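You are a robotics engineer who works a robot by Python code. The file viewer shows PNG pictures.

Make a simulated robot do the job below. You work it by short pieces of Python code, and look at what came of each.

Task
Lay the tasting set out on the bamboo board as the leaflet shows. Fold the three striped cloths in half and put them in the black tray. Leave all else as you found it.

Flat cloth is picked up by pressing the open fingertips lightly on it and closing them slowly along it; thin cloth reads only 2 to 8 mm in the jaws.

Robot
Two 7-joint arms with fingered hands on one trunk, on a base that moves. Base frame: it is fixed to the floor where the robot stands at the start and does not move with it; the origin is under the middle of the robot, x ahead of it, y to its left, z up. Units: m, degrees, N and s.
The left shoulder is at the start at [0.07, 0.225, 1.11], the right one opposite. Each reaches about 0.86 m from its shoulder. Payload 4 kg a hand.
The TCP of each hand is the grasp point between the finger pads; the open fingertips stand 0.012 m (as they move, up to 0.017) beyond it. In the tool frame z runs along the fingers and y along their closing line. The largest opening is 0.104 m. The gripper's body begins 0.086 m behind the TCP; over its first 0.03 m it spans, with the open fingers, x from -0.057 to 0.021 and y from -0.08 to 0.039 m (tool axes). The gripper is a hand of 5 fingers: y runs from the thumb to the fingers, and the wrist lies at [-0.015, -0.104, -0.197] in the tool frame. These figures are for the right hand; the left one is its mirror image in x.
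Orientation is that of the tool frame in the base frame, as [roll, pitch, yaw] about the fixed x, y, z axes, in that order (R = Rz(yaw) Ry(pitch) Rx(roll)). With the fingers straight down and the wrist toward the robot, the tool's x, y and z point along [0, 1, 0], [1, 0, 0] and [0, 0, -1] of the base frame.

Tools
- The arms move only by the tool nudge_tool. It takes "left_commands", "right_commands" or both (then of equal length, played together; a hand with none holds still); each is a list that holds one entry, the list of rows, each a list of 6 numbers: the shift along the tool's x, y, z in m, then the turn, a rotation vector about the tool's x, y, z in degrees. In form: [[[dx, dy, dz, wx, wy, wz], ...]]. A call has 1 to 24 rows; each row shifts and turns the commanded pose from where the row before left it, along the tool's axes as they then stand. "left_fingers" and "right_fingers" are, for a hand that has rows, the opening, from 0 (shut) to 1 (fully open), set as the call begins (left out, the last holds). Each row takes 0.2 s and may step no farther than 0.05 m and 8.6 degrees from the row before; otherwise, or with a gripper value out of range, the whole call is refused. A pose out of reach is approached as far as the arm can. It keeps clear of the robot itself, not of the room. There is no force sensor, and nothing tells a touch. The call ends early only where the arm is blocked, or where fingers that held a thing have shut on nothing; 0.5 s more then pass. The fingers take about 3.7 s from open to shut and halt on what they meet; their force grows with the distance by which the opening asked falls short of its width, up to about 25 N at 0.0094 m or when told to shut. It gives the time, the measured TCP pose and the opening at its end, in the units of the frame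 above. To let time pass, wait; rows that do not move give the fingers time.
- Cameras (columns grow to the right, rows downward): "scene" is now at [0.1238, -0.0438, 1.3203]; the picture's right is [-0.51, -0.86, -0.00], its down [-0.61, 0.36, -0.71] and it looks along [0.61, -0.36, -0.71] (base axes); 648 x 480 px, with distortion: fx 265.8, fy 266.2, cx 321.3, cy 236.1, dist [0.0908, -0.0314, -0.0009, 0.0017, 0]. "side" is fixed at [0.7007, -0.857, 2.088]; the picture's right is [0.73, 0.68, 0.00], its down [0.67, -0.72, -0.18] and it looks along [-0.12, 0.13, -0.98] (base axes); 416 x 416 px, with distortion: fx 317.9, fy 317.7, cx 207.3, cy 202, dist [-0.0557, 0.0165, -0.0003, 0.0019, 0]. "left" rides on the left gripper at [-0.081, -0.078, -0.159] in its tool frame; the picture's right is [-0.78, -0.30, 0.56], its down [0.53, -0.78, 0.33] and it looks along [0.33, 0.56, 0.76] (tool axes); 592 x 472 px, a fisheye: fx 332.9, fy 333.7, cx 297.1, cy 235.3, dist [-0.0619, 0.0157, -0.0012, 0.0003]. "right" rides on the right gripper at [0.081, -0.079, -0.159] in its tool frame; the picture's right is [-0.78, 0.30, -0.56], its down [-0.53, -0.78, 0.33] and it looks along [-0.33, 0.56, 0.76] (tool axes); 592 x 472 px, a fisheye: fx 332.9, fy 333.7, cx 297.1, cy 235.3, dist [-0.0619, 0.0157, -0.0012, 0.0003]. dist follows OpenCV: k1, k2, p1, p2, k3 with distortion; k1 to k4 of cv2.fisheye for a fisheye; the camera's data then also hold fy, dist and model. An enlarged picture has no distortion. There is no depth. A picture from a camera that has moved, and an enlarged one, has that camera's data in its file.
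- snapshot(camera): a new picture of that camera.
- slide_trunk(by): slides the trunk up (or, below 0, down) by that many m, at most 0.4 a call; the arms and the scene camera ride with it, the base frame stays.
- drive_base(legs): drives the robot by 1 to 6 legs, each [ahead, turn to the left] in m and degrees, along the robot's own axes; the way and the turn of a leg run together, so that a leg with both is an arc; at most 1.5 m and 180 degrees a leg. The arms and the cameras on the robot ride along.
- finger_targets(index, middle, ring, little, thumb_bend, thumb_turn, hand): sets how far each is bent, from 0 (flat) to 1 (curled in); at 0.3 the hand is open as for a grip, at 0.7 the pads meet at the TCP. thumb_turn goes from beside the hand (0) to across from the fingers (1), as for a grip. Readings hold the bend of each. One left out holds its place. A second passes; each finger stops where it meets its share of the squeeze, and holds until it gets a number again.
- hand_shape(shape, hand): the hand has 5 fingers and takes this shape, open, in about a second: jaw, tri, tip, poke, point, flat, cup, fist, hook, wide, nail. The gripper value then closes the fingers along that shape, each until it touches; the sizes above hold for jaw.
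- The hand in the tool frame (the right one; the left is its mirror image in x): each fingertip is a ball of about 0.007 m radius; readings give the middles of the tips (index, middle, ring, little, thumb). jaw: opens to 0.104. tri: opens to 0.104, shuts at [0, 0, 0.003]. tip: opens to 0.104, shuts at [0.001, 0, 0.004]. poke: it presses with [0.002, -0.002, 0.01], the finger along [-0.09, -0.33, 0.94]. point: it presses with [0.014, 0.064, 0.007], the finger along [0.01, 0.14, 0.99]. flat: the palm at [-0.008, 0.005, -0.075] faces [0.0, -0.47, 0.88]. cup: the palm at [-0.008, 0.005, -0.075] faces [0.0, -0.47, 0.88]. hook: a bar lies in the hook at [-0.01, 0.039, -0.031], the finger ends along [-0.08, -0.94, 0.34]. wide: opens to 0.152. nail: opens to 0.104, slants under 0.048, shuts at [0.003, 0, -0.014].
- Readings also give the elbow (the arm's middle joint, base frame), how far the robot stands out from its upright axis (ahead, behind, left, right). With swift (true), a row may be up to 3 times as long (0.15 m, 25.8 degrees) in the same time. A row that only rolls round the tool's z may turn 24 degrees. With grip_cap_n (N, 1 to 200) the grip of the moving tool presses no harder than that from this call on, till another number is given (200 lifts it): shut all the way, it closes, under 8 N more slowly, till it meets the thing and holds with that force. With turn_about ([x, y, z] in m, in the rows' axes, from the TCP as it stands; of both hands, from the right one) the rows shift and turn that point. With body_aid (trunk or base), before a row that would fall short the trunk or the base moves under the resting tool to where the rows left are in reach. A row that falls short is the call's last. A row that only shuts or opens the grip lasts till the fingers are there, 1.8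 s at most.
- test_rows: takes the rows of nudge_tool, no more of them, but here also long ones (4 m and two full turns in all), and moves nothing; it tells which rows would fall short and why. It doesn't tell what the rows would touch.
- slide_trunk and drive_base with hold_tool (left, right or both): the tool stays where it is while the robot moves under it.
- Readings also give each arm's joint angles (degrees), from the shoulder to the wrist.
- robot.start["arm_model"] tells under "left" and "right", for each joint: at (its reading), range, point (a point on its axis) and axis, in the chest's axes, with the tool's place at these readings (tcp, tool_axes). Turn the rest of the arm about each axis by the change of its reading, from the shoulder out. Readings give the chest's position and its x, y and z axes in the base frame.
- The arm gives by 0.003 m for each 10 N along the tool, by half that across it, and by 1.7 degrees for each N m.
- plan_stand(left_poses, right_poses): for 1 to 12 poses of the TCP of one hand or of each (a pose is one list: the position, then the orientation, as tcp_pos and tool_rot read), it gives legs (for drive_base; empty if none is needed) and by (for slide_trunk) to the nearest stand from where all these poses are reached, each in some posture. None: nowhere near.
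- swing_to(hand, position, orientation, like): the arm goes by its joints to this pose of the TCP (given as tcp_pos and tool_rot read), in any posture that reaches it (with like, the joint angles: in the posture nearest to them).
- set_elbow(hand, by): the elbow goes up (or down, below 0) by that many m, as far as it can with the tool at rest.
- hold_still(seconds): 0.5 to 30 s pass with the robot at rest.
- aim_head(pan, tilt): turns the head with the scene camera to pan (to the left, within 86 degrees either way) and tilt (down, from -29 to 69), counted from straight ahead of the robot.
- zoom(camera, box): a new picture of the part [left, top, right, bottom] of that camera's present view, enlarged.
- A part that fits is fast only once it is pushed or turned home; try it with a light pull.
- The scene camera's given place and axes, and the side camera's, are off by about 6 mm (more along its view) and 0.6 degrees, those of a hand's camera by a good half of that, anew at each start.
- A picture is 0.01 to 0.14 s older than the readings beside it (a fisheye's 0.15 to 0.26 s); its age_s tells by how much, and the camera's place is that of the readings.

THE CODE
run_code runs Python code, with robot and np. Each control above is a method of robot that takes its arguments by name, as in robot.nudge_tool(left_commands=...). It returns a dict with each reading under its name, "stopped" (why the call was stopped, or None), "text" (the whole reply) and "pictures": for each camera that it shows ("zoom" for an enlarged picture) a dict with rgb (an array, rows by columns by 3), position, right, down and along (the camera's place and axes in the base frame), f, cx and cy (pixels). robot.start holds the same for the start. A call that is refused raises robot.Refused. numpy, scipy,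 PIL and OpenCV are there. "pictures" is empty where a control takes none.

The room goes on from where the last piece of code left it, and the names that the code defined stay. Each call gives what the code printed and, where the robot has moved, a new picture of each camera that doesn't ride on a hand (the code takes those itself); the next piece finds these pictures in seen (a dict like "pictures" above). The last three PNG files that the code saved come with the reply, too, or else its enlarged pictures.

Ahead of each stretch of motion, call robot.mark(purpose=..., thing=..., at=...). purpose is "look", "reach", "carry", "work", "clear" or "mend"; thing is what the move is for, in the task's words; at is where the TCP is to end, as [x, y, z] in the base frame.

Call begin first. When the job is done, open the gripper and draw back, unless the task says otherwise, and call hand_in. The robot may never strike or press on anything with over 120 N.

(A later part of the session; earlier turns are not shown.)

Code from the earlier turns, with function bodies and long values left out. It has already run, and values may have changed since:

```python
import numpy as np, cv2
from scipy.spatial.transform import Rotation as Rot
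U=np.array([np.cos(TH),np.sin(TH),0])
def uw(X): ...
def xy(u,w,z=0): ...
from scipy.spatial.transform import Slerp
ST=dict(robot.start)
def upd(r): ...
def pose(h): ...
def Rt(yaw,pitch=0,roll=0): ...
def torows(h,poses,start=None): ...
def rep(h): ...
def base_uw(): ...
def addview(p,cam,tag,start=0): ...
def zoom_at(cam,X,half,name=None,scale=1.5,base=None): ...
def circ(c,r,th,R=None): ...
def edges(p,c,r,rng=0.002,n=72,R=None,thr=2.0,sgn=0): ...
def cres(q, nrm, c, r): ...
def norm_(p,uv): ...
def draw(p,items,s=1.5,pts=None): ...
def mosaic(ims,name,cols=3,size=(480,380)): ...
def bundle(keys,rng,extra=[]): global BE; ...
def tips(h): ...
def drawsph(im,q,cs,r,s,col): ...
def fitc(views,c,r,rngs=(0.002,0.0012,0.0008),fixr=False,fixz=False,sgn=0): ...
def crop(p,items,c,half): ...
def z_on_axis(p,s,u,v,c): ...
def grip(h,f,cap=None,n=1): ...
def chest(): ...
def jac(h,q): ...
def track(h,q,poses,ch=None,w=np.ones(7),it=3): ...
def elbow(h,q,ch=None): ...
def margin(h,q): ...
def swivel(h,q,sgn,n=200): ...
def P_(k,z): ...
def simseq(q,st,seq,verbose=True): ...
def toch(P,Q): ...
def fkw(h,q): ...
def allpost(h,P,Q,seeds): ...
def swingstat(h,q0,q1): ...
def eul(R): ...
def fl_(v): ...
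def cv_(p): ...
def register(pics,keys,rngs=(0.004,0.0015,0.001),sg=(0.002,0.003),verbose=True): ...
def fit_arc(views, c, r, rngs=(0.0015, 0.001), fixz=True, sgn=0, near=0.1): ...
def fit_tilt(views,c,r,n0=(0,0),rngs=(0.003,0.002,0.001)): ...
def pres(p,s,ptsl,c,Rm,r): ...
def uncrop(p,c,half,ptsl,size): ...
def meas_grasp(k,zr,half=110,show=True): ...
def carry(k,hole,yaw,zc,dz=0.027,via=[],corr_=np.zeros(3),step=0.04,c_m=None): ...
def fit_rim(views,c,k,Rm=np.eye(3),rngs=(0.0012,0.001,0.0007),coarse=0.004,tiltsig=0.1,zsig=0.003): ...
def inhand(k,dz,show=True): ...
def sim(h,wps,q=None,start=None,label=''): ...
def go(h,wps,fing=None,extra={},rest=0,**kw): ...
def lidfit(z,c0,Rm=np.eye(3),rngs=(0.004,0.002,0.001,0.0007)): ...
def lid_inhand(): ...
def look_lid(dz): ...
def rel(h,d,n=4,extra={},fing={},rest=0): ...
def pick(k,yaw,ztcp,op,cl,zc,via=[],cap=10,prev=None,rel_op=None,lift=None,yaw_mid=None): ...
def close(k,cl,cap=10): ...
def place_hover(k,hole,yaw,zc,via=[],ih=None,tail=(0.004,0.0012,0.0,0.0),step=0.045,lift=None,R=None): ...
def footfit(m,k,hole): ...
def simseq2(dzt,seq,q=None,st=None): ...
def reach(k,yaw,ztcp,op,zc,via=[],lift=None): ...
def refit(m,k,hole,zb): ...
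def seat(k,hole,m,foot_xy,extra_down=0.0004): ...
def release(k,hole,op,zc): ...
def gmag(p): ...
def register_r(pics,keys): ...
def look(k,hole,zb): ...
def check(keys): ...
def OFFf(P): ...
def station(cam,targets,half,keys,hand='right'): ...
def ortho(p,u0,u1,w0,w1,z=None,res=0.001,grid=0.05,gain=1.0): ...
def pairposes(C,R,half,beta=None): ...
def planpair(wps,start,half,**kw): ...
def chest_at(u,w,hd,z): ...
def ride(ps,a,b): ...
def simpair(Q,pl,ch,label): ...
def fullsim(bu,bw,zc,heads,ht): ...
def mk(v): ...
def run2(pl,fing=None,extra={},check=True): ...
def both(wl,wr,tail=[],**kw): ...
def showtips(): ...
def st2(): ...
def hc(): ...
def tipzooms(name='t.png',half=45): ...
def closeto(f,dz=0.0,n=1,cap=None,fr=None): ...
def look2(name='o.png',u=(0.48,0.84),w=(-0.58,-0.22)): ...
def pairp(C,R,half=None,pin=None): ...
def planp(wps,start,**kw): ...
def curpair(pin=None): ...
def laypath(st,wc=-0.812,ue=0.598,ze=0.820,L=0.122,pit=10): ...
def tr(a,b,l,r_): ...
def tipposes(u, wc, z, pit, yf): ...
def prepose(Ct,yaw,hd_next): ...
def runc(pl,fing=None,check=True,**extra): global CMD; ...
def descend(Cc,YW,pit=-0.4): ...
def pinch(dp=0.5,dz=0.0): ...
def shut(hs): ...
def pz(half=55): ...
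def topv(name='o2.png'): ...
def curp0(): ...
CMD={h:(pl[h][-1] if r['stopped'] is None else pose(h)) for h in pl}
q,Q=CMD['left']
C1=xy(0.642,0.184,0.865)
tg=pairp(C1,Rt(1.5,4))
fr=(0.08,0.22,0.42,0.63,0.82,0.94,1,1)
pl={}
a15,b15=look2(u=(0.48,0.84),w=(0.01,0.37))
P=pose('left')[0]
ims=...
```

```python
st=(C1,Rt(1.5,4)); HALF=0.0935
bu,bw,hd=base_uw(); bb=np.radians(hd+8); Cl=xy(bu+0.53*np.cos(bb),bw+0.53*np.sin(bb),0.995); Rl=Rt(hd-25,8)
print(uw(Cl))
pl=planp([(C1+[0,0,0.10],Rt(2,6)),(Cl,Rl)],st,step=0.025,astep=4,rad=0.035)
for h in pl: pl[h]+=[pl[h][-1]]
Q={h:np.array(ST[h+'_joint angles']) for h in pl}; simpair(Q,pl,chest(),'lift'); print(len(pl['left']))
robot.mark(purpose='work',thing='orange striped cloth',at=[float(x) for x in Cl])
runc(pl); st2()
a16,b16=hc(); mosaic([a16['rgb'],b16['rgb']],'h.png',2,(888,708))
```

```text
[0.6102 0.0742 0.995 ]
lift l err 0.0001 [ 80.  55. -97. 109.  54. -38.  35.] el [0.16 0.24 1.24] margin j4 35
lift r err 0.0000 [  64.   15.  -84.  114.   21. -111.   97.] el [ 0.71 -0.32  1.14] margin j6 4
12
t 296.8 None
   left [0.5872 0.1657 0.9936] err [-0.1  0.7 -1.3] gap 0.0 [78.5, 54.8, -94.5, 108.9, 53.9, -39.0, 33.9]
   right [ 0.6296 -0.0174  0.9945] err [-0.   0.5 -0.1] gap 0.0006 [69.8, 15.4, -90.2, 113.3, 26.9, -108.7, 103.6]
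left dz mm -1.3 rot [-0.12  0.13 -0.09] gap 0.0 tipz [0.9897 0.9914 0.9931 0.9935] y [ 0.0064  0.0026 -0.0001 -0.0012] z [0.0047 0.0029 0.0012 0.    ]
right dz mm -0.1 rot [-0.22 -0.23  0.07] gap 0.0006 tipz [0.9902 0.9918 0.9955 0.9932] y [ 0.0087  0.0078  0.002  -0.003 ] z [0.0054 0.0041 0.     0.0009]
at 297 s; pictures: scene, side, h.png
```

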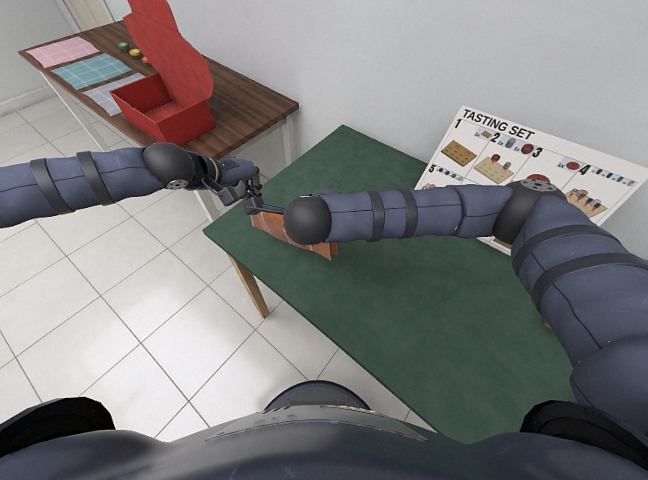

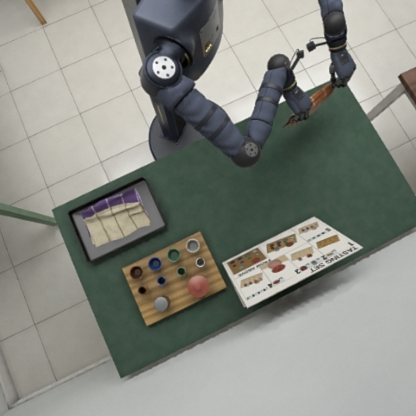

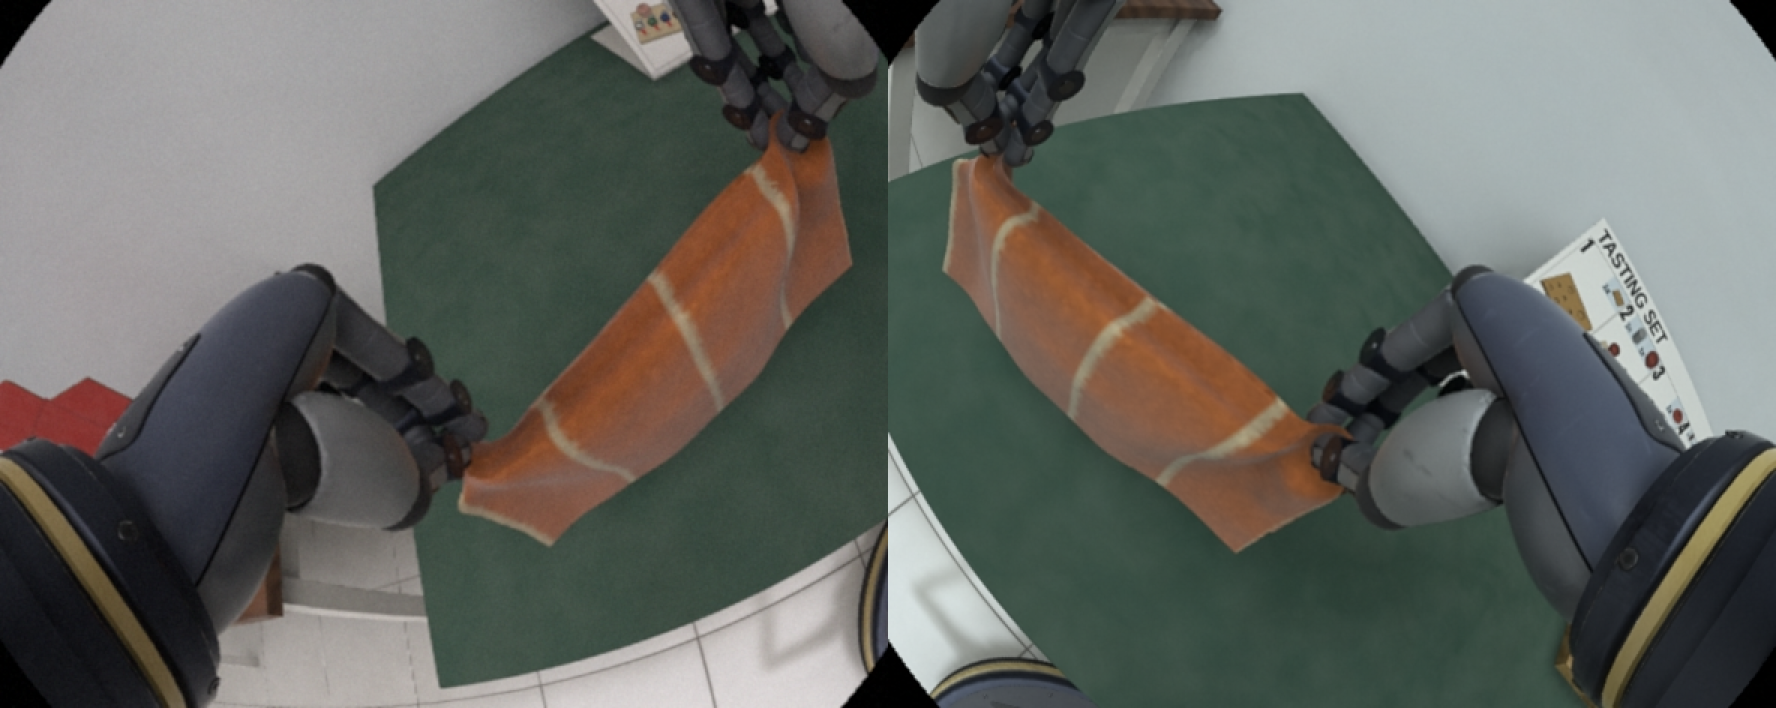

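```python
for n,l,r_ in (('cornL',(551,545),(56,270)),('hemL',(633,480),(110,338)),('hemM',(720,410),(184,417)),('hemR',(787,328),(275,482)),('cornR',(851,264),(348,552))):
    print(n,*tr(a16,b16,l,r_))
robot.mark(purpose='carry',thing='orange striped cloth',at=[float(x) for x in xy(0.615,-0.815,0.845)])
r=upd(robot.drive_base(legs=[[0.0,float(-38-base_uw()[2])]])); print(r['stopped'],base_uw(),ST['clock']); rep('left'); rep('right')
CMD={h:pose(h) for h in CMD}
a17,b17=hc(); mosaic([a17['rgb'],b17['rgb']],'h.png',2,(888,708))
st=curpair(); print(uw(st[0]))
dz_=zoom_at('side',st[0]-[0,0,0.08],45,'z2.png',2)
sz=zoom_at('scene',xy(0.65,-0.815,0.82),55,'z.png',2)
```

```text
cornL [0.5757 0.1976 0.851 ] 0.0015
hemL [0.5874 0.1312 0.8603] 0.0005
hemM [0.6041 0.0665 0.85  ] 0.0
hemR [0.6291 0.0004 0.8448] 0.0002
cornR [ 0.6308 -0.061   0.8597] 0.0014
None [  0.2494  -0.3091 -36.9931] 301.3
left tcp [ 0.7935 -0.522   0.9937] yaw -72.0 z [ 0.0654 -0.1214 -0.9905] gap 0.0 elbow [ 0.7568 -0.0907  1.237 ] q [78.4, 54.7, -94.4, 108.9, 54.2, -39.3, 34.0] t 301.3 stopped None
right tcp [ 0.6269 -0.6081  0.994 ] yaw -52.1 z [ 0.0632 -0.127  -0.9899] gap 0.0006 elbow [ 0.3685 -0.7701  1.168 ] q [69.7, 15.4, -90.1, 113.2, 26.9, -108.7, 103.5] t 301.3 stopped None
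[ 0.7113 -0.5667  0.9941]
at 303 s; pictures: scene, side, h.png, z2.png, z.png
```

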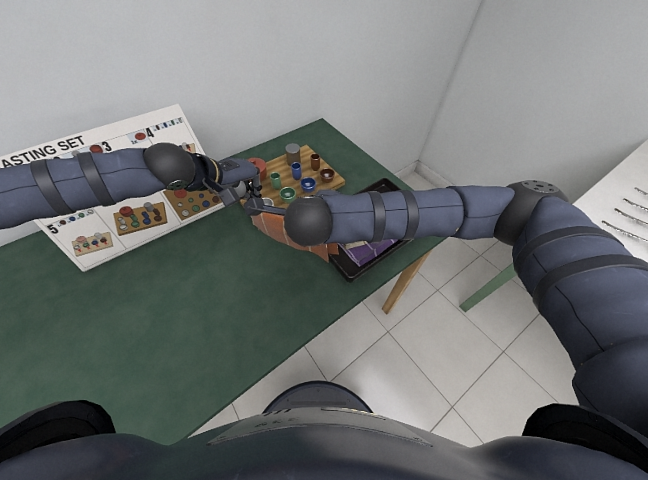

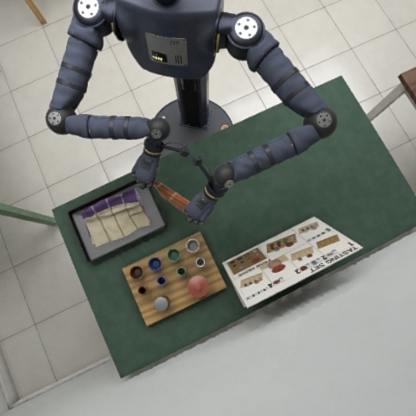

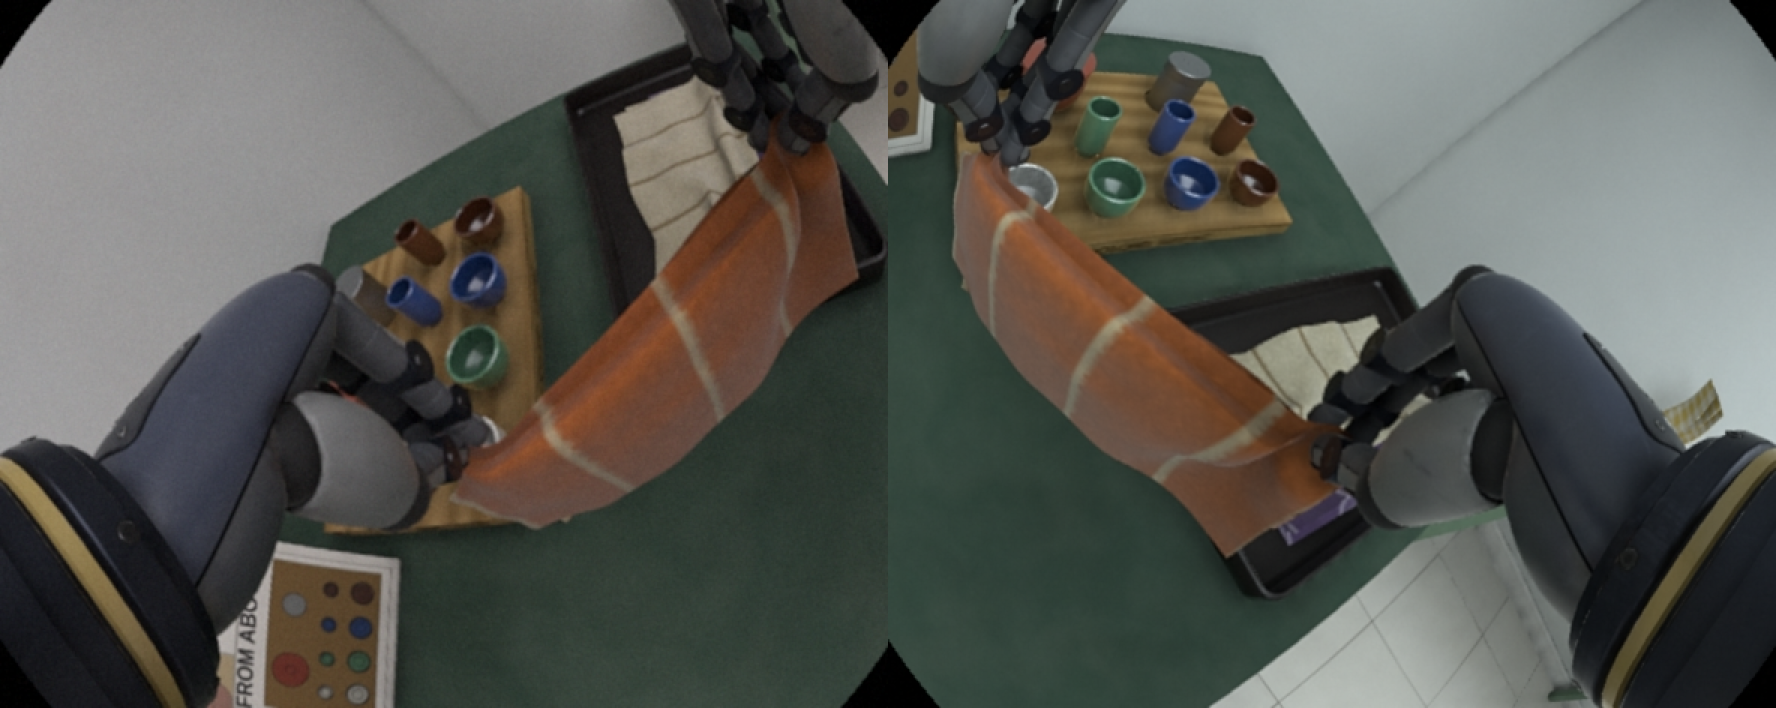

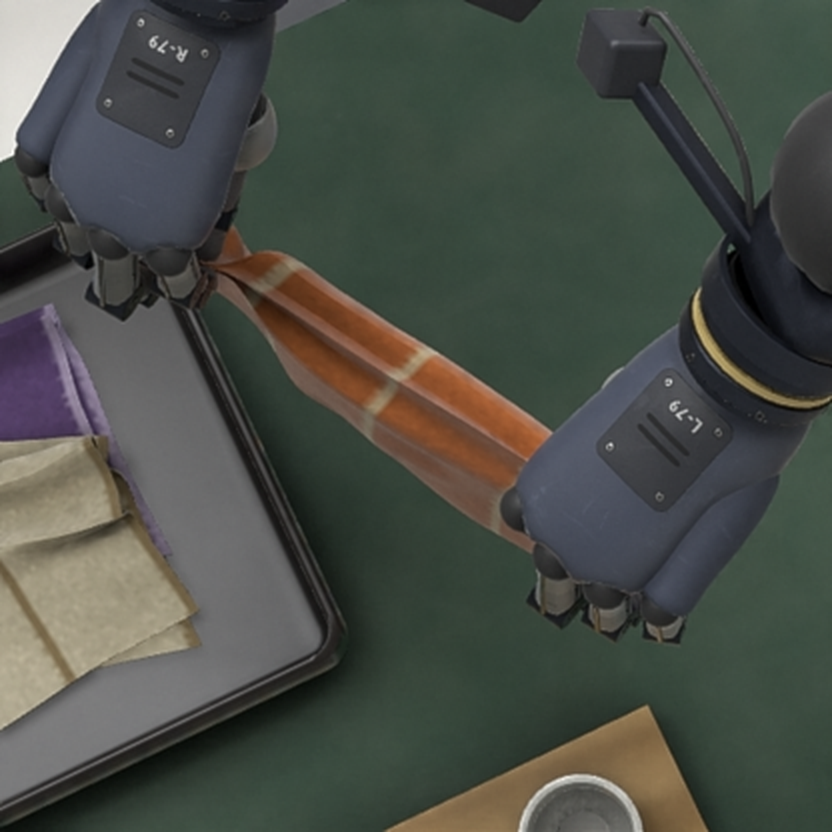

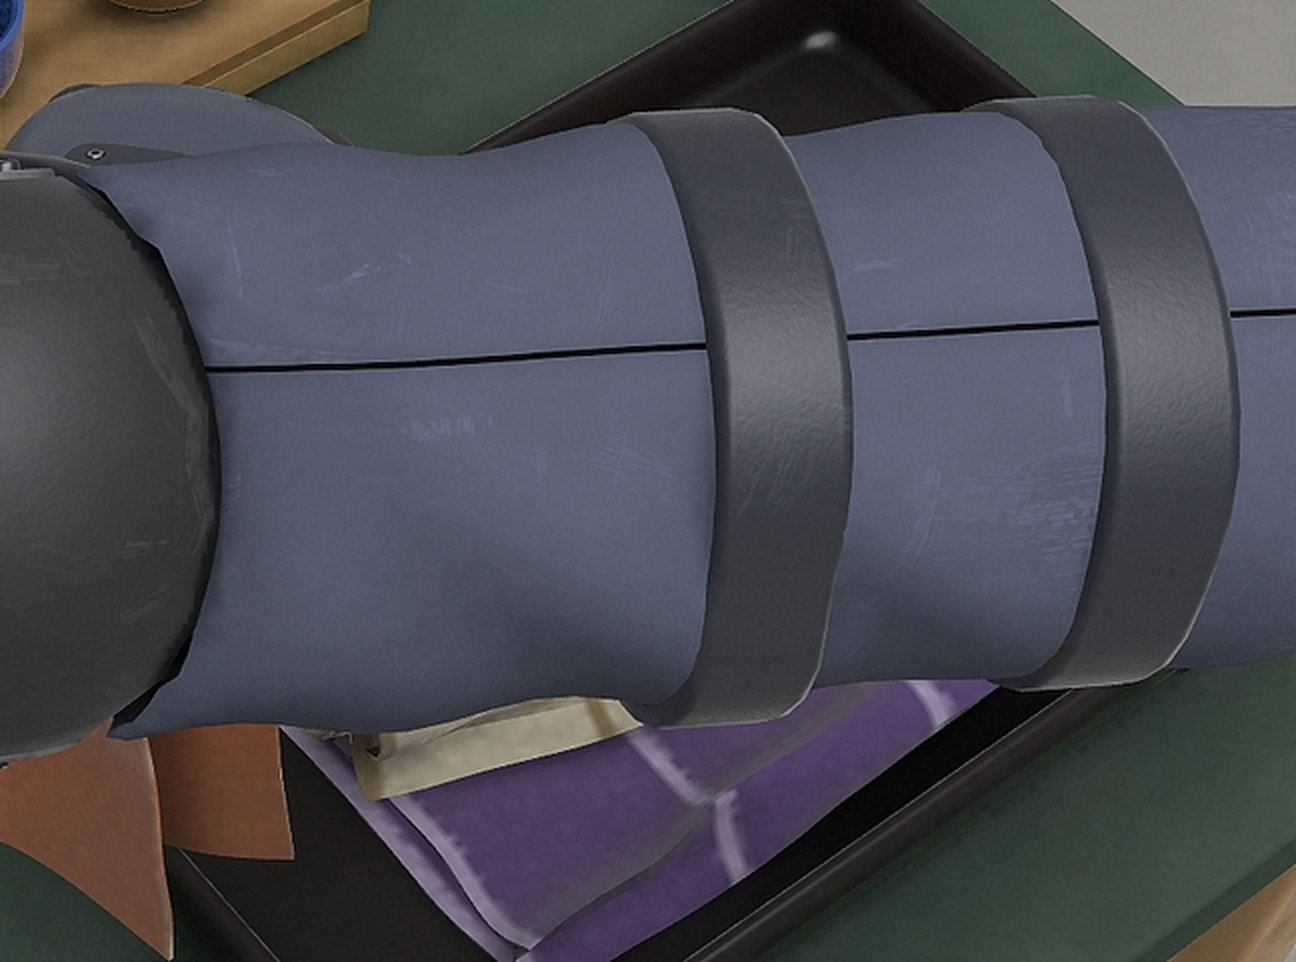

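```python
wc=-0.817
wps=[(xy(0.72,-0.70,1.0),Rt(-25,8)),(xy(0.752,wc,0.988),Rt(0,8)),(xy(0.748,wc,0.960),Rt(0,8)),(xy(0.632,wc,0.853),Rt(0,9)),(xy(0.606,wc,0.842),Rt(0,9))]
plA=planp(wps[:2],st,step=0.028,astep=5.5,rad=0.04,slow_end=0.3)
plB=planp(wps[2:],wps[1],step=0.02,rad=0.015,slow_start=0.5,slow_end=0.3)
print(len(plA['left']),len(plB['left']))
Q={h:np.array(ST[h+'_joint angles']) for h in plA}; simpair(Q,plA,chest(),'over'); simpair(Q,plB,chest(),'lay')
print([uw(p).round(3).tolist() for p,_ in plA['left']])
print(robot.test_rows(**{h+'_commands':[torows(h,p)] for h,p in plA.items()})['text'][:600])
```

```text
14 13
over l err 0.0000 [ 74.  -1. -86.  66.  29. -91.  94.] el [ 0.68 -0.39  1.19] margin j2 22
over r err 0.0003 [ 77.  21. -81.  35. 112. -47. -49.] el [ 0.35 -0.8   1.21] margin j6 9
lay l err 0.0000 [ 57. -15. -97.  58.  18. -92. 110.] el [ 0.59 -0.41  1.11] margin j2 8
lay r err 0.0000 [ 56.  43. -79.  60. 114. -32. -58.] el [ 0.21 -0.83  1.14] margin j4 32
[[0.792, -0.526, 0.994], [0.79, -0.534, 0.995], [0.786, -0.546, 0.996], [0.782, -0.559, 0.996], [0.777, -0.572, 0.997], [0.771, -0.586, 0.998], [0.765, -0.599, 0.999], [0.76, -0.614, 0.998], [0.757, -0.637, 0.997], [0.756, -0.66, 0.995], [0.754, -0.683, 0.992], [0.753, -0.702, 0.99], [0.752, -0.716, 0.989], [0.751, -0.723, 0.988]]
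every row is in reach
left fingertips at the last pose, as now bent (base frame): [[0.441, -0.952, 0.984], [0.452, -0.937, 0.985], [0.456, -0.921, 0.988], [0.464, -0.908, 1.001], [0.442, -0.941, 0.988]]
right fingertips at the last pose, as now bent (base frame): [[0.383, -1.116, 0.984], [0.378, -1.132, 0.985], [0.368, -1.146, 0.988], [0.365, -1.161, 1.001], [0.369, -1.119, 0.986]]
at 303 s; pictures: scene, side
```

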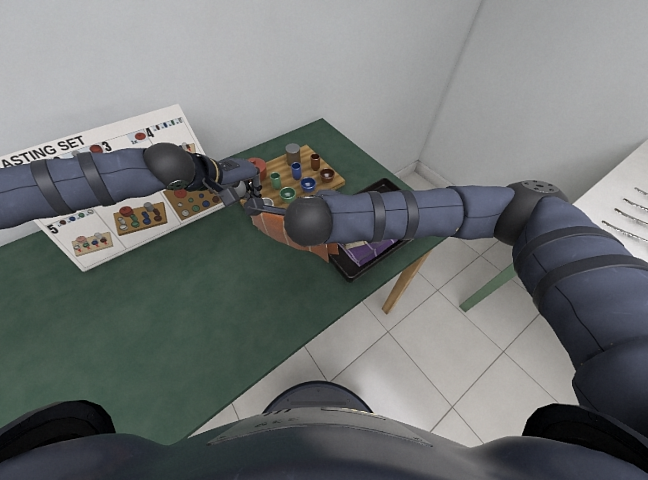

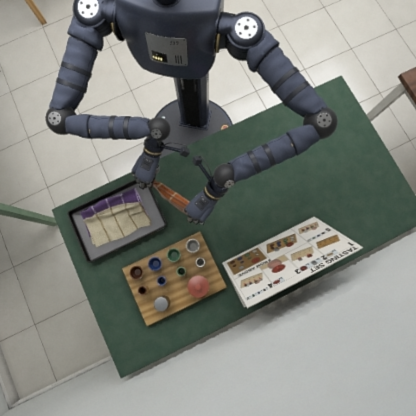

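```python
mid=(xy(0.722,wc,0.932),Rt(0,8))
plB=planp([wps[2],mid],wps[1],step=0.018,rad=0.012,slow_start=0.5,slow_end=0.4)
pl={h:plA[h]+plB[h]+[plB[h][-1]] for h in plA}; print(len(pl['left']))
runc(pl); st2()
a18,b18=hc(); mosaic([a18['rgb'],b18['rgb']],'h.png',2,(888,708))
sz=zoom_at('scene',xy(0.72,-0.815,0.84),55,'z.png',2); dz_=zoom_at('side',xy(0.72,-0.815,0.84),50,'z2.png',2)
```

```text
21
t 307.9 None
   left [ 0.7215 -0.7232  0.9318] err [ 0.5  0.1 -0.1] gap 0.0 [68.7, -3.3, -89.4, 64.1, 25.7, -89.5, 98.3]
   right [ 0.7185 -0.9116  0.9315] err [-0.6 -0.6 -0.1] gap 0.0003 [70.2, 26.1, -78.4, 40.7, 109.2, -42.9, -50.8]
left dz mm -0.1 rot [ 0.28 -0.01  0.19] gap 0.0 tipz [0.9277 0.9292 0.9313 0.9321] y [ 0.004   0.0053 -0.0001 -0.0011] z [ 0.0045  0.0036  0.0012 -0.0004]
right dz mm -0.1 rot [-0.02 -0.01 -0.  ] gap 0.0003 tipz [0.9275 0.9288 0.9324 0.9302] y [ 0.0105  0.0078  0.001  -0.003 ] z [ 0.0054  0.0041 -0.0001  0.0009]
at 308 s; pictures: scene, side, h.png, z.png, z2.png
```

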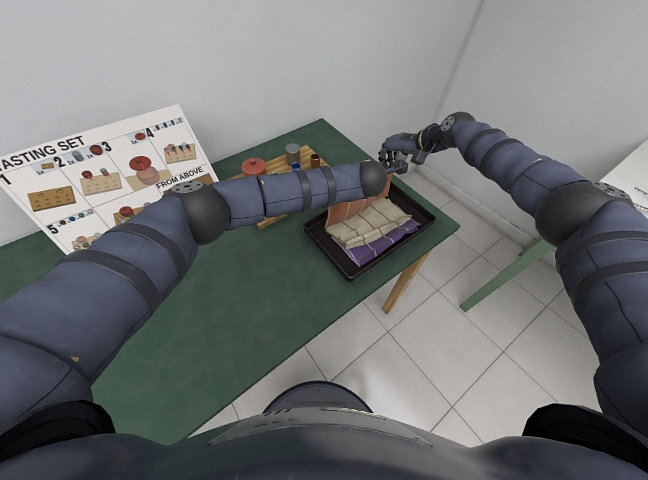

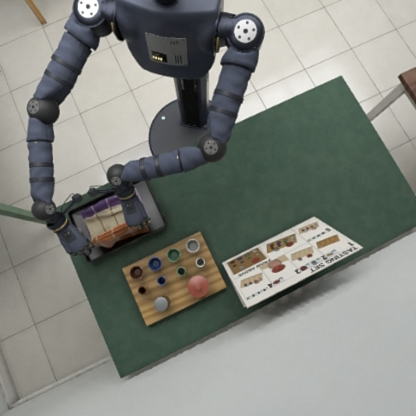

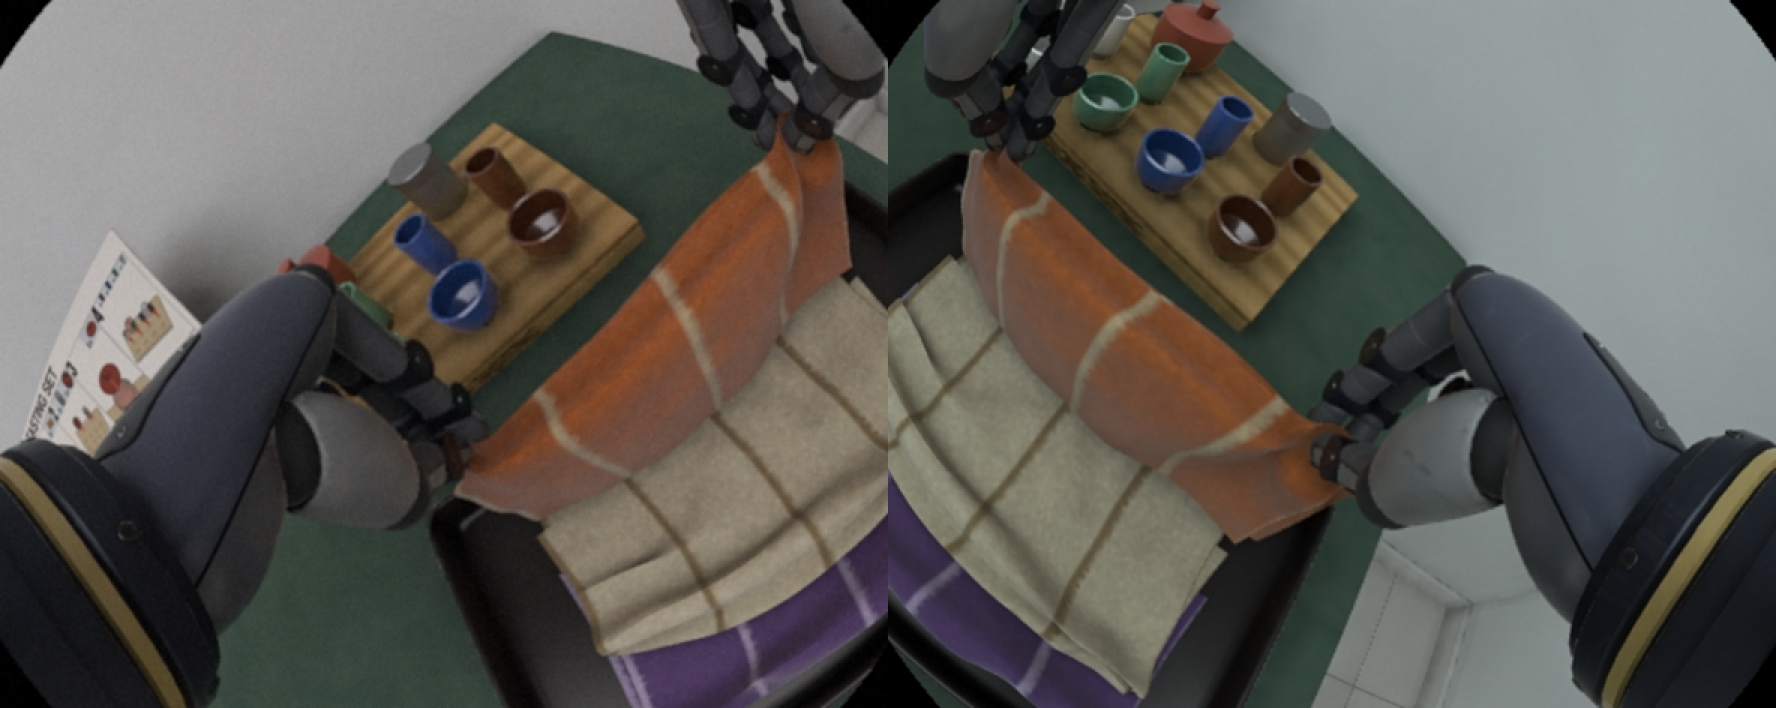

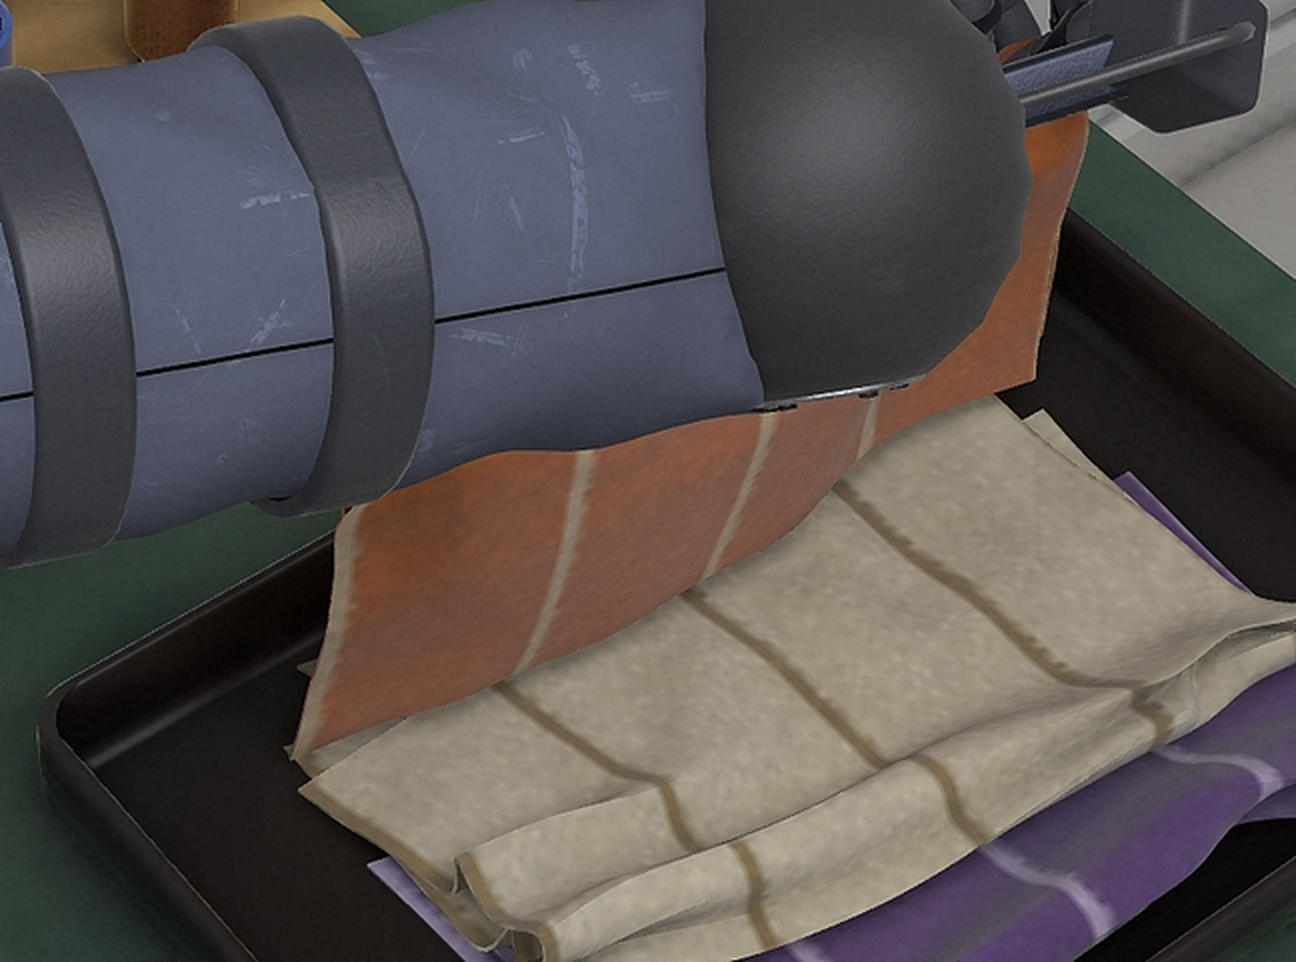

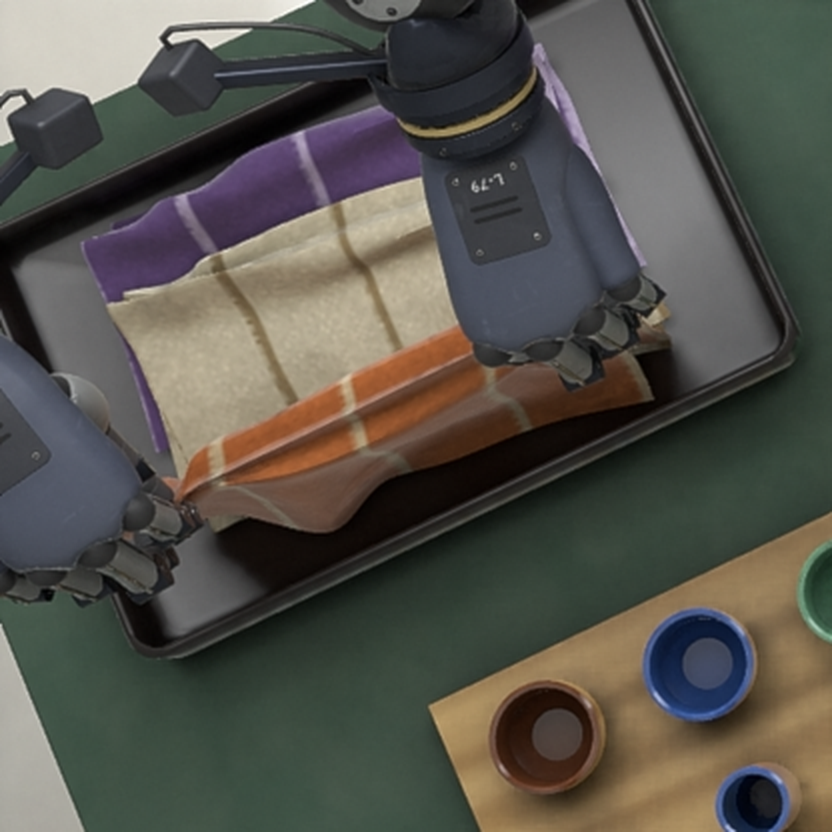

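```python
pl=planp(wps[3:],mid,step=0.022,rad=0.015,slow_start=0.4,slow_end=0.3)
for h in pl: pl[h]+=[pl[h][-1]]*2
runc(pl); st2()
a19,b19=hc(); mosaic([a19['rgb'],b19['rgb']],'h.png',2,(888,708))
topv('o.png'); sz=zoom_at('scene',xy(0.66,-0.815,0.82),55,'z.png',2)
```

```text
t 311.1 None
   left [ 0.6046 -0.7237  0.8418] err [-0.5 -0.3 -0. ] gap 0.0 [55.0, -14.3, -93.8, 58.2, 14.4, -92.2, 108.3]
   right [ 0.6019 -0.9112  0.8416] err [-1.3 -0.2  0.1] gap 0.0003 [53.9, 42.9, -73.8, 60.4, 109.9, -33.1, -56.4]
left dz mm -0.0 rot [ 0.17 -0.24 -0.12] gap 0.0 tipz [0.8378 0.8393 0.8412 0.8421] y [ 0.004   0.0053 -0.0001 -0.0011] z [ 0.0045  0.0036  0.0012 -0.0004]
right dz mm 0.1 rot [-0.03 -0.15  0.05] gap 0.0003 tipz [0.8377 0.8391 0.8426 0.8403] y [ 0.0105  0.0078  0.001  -0.003 ] z [ 0.0054  0.0041 -0.0001  0.0009]
at 311 s; pictures: scene, side, h.png, o.png, z.png
```

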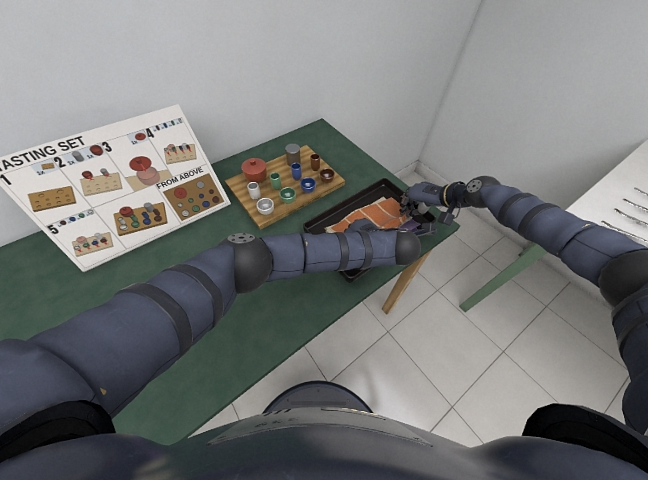

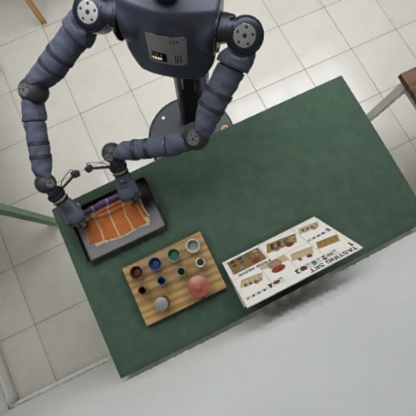

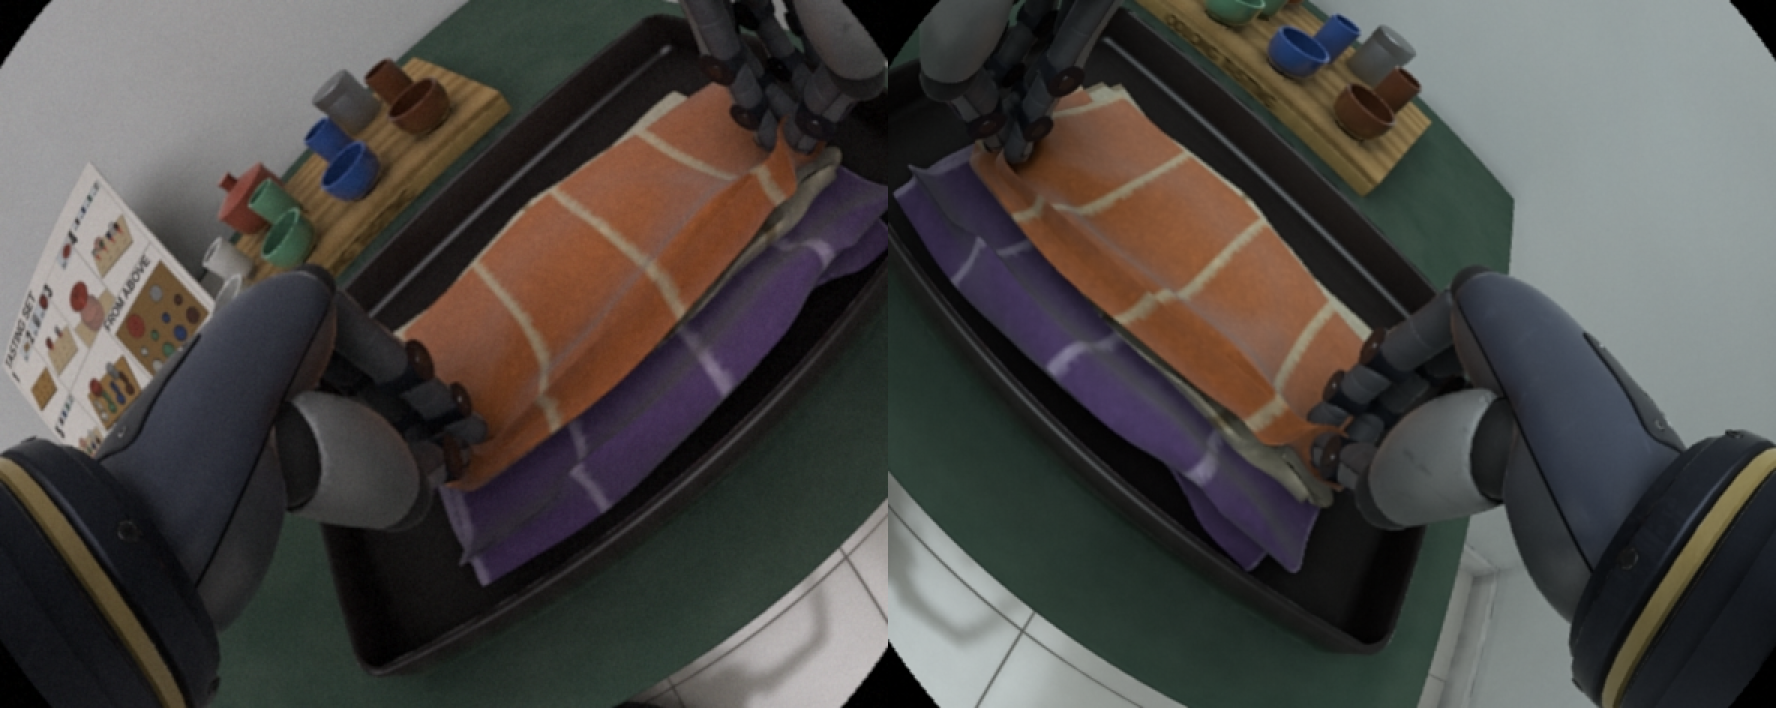

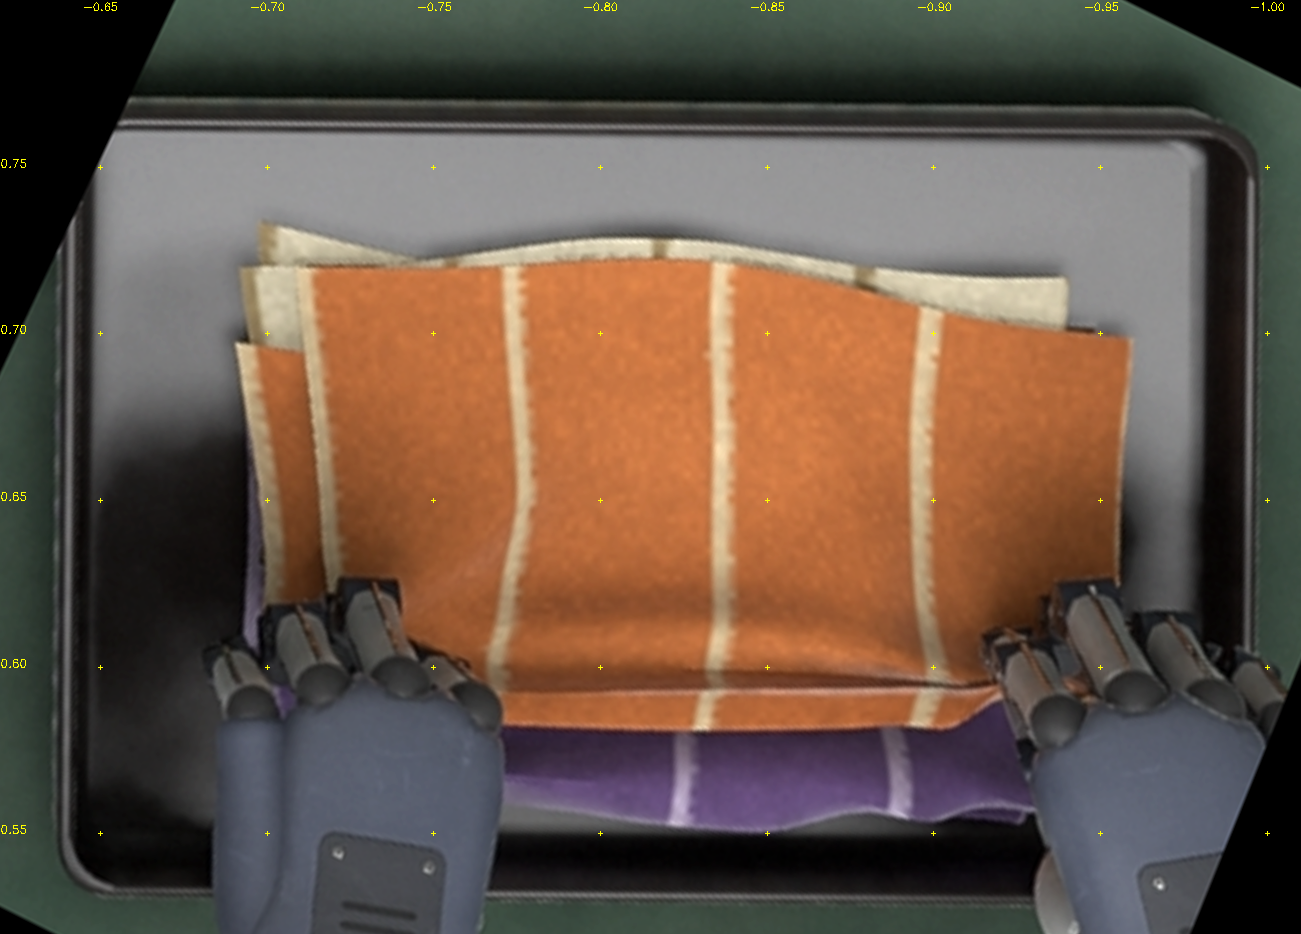

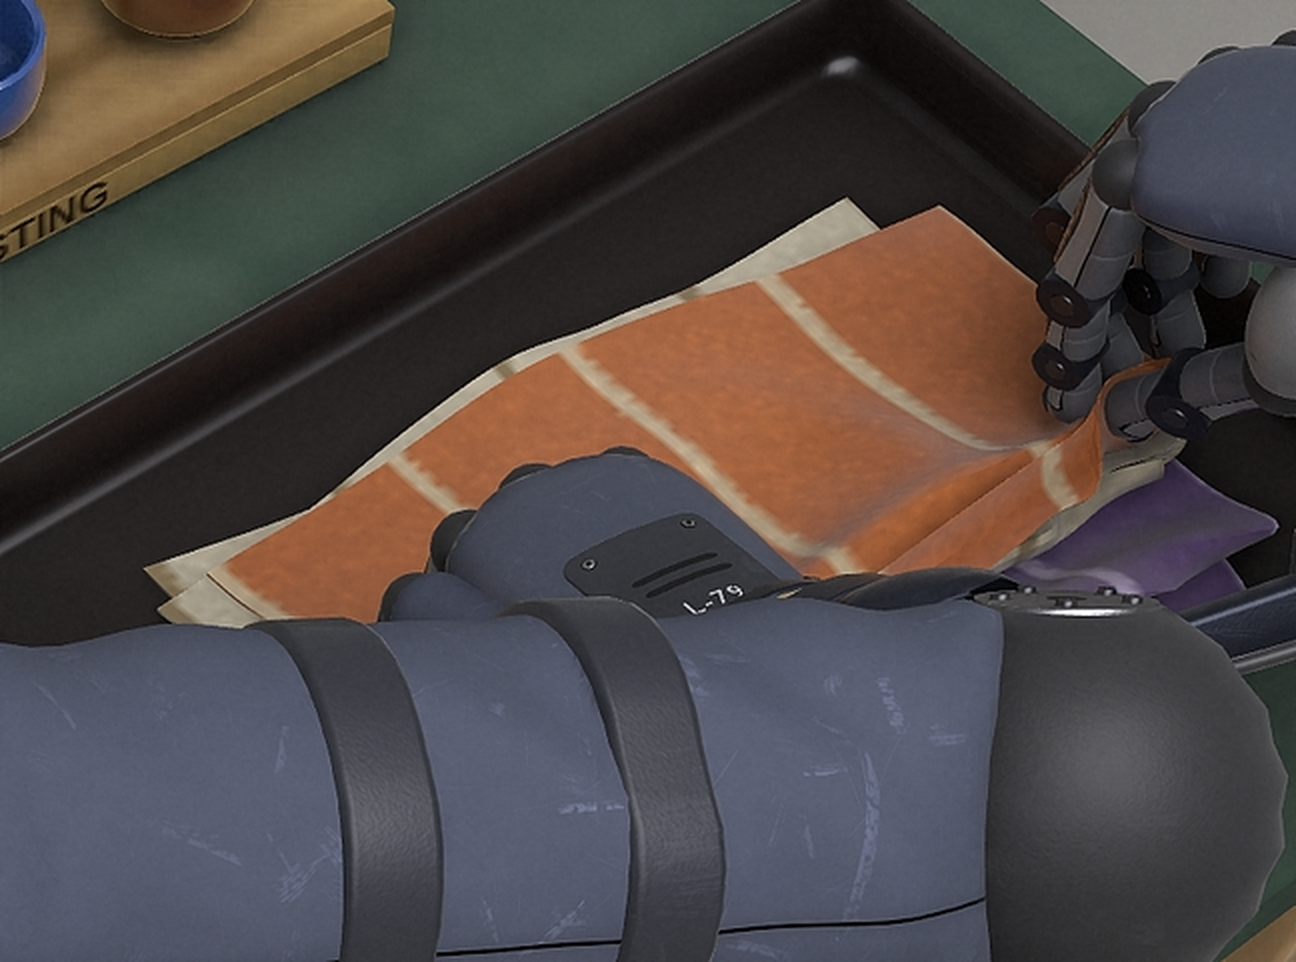

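```python
robot.mark(purpose='clear',thing='orange striped cloth',at=[float(x) for x in xy(0.60,-0.817,0.90)])
pl={}
zs=(0,0,0.001,0.002,0.004,0.008,0.016,0.03,0.045,0.055,0.06,0.06)
for h,sg in (('left',1),('right',-1)):
    q,Q=CMD[h]
    pl[h]=[(q+[0,0,z]-U*0.1*z,Rt(-sg*10,9-7*min(1,(i+1)/7))) for i,z in enumerate(zs)]
runc(pl,0.6); st2()
a20,b20=hc(); mosaic([a20['rgb'],b20['rgb']],'h.png',2,(888,708))
topv('o.png')
ims=[zoom_at('left',xy(0.65,-0.93,0.82),80,None,1)['rgb'],zoom_at('right',xy(0.65,-0.71,0.82),80,None,1)['rgb']]
mosaic(ims,'t.png',2,(800,800))
```

```text
t 313.6 None
   left [ 0.5995 -0.7235  0.9019] err [ 0.4 -0.1  0.1] gap 0.063 [59.8, -10.3, -86.7, 69.1, 21.4, -98.1, 104.5]
   right [ 0.5963 -0.9118  0.9018] err [-0.8 -0.8  0.3] gap 0.0618 [65.4, 46.5, -82.1, 67.3, 103.2, -40.7, -39.9]
left dz mm 0.1 rot [-0.1   0.   -0.01] gap 0.063 tipz [0.8995 0.8996 0.9034 0.8969] y [ 0.0379  0.0391  0.0392 -0.0396] z [ 0.0038  0.0037 -0.0001  0.0036]
right dz mm 0.3 rot [-0.3   0.09  0.2 ] gap 0.0618 tipz [0.8997 0.8989 0.9032 0.8966] y [ 0.0371  0.0376  0.0388 -0.0386] z [0.0036 0.0044 0.0001 0.0037]
at 314 s; pictures: scene, side, h.png, o.png, t.png
```

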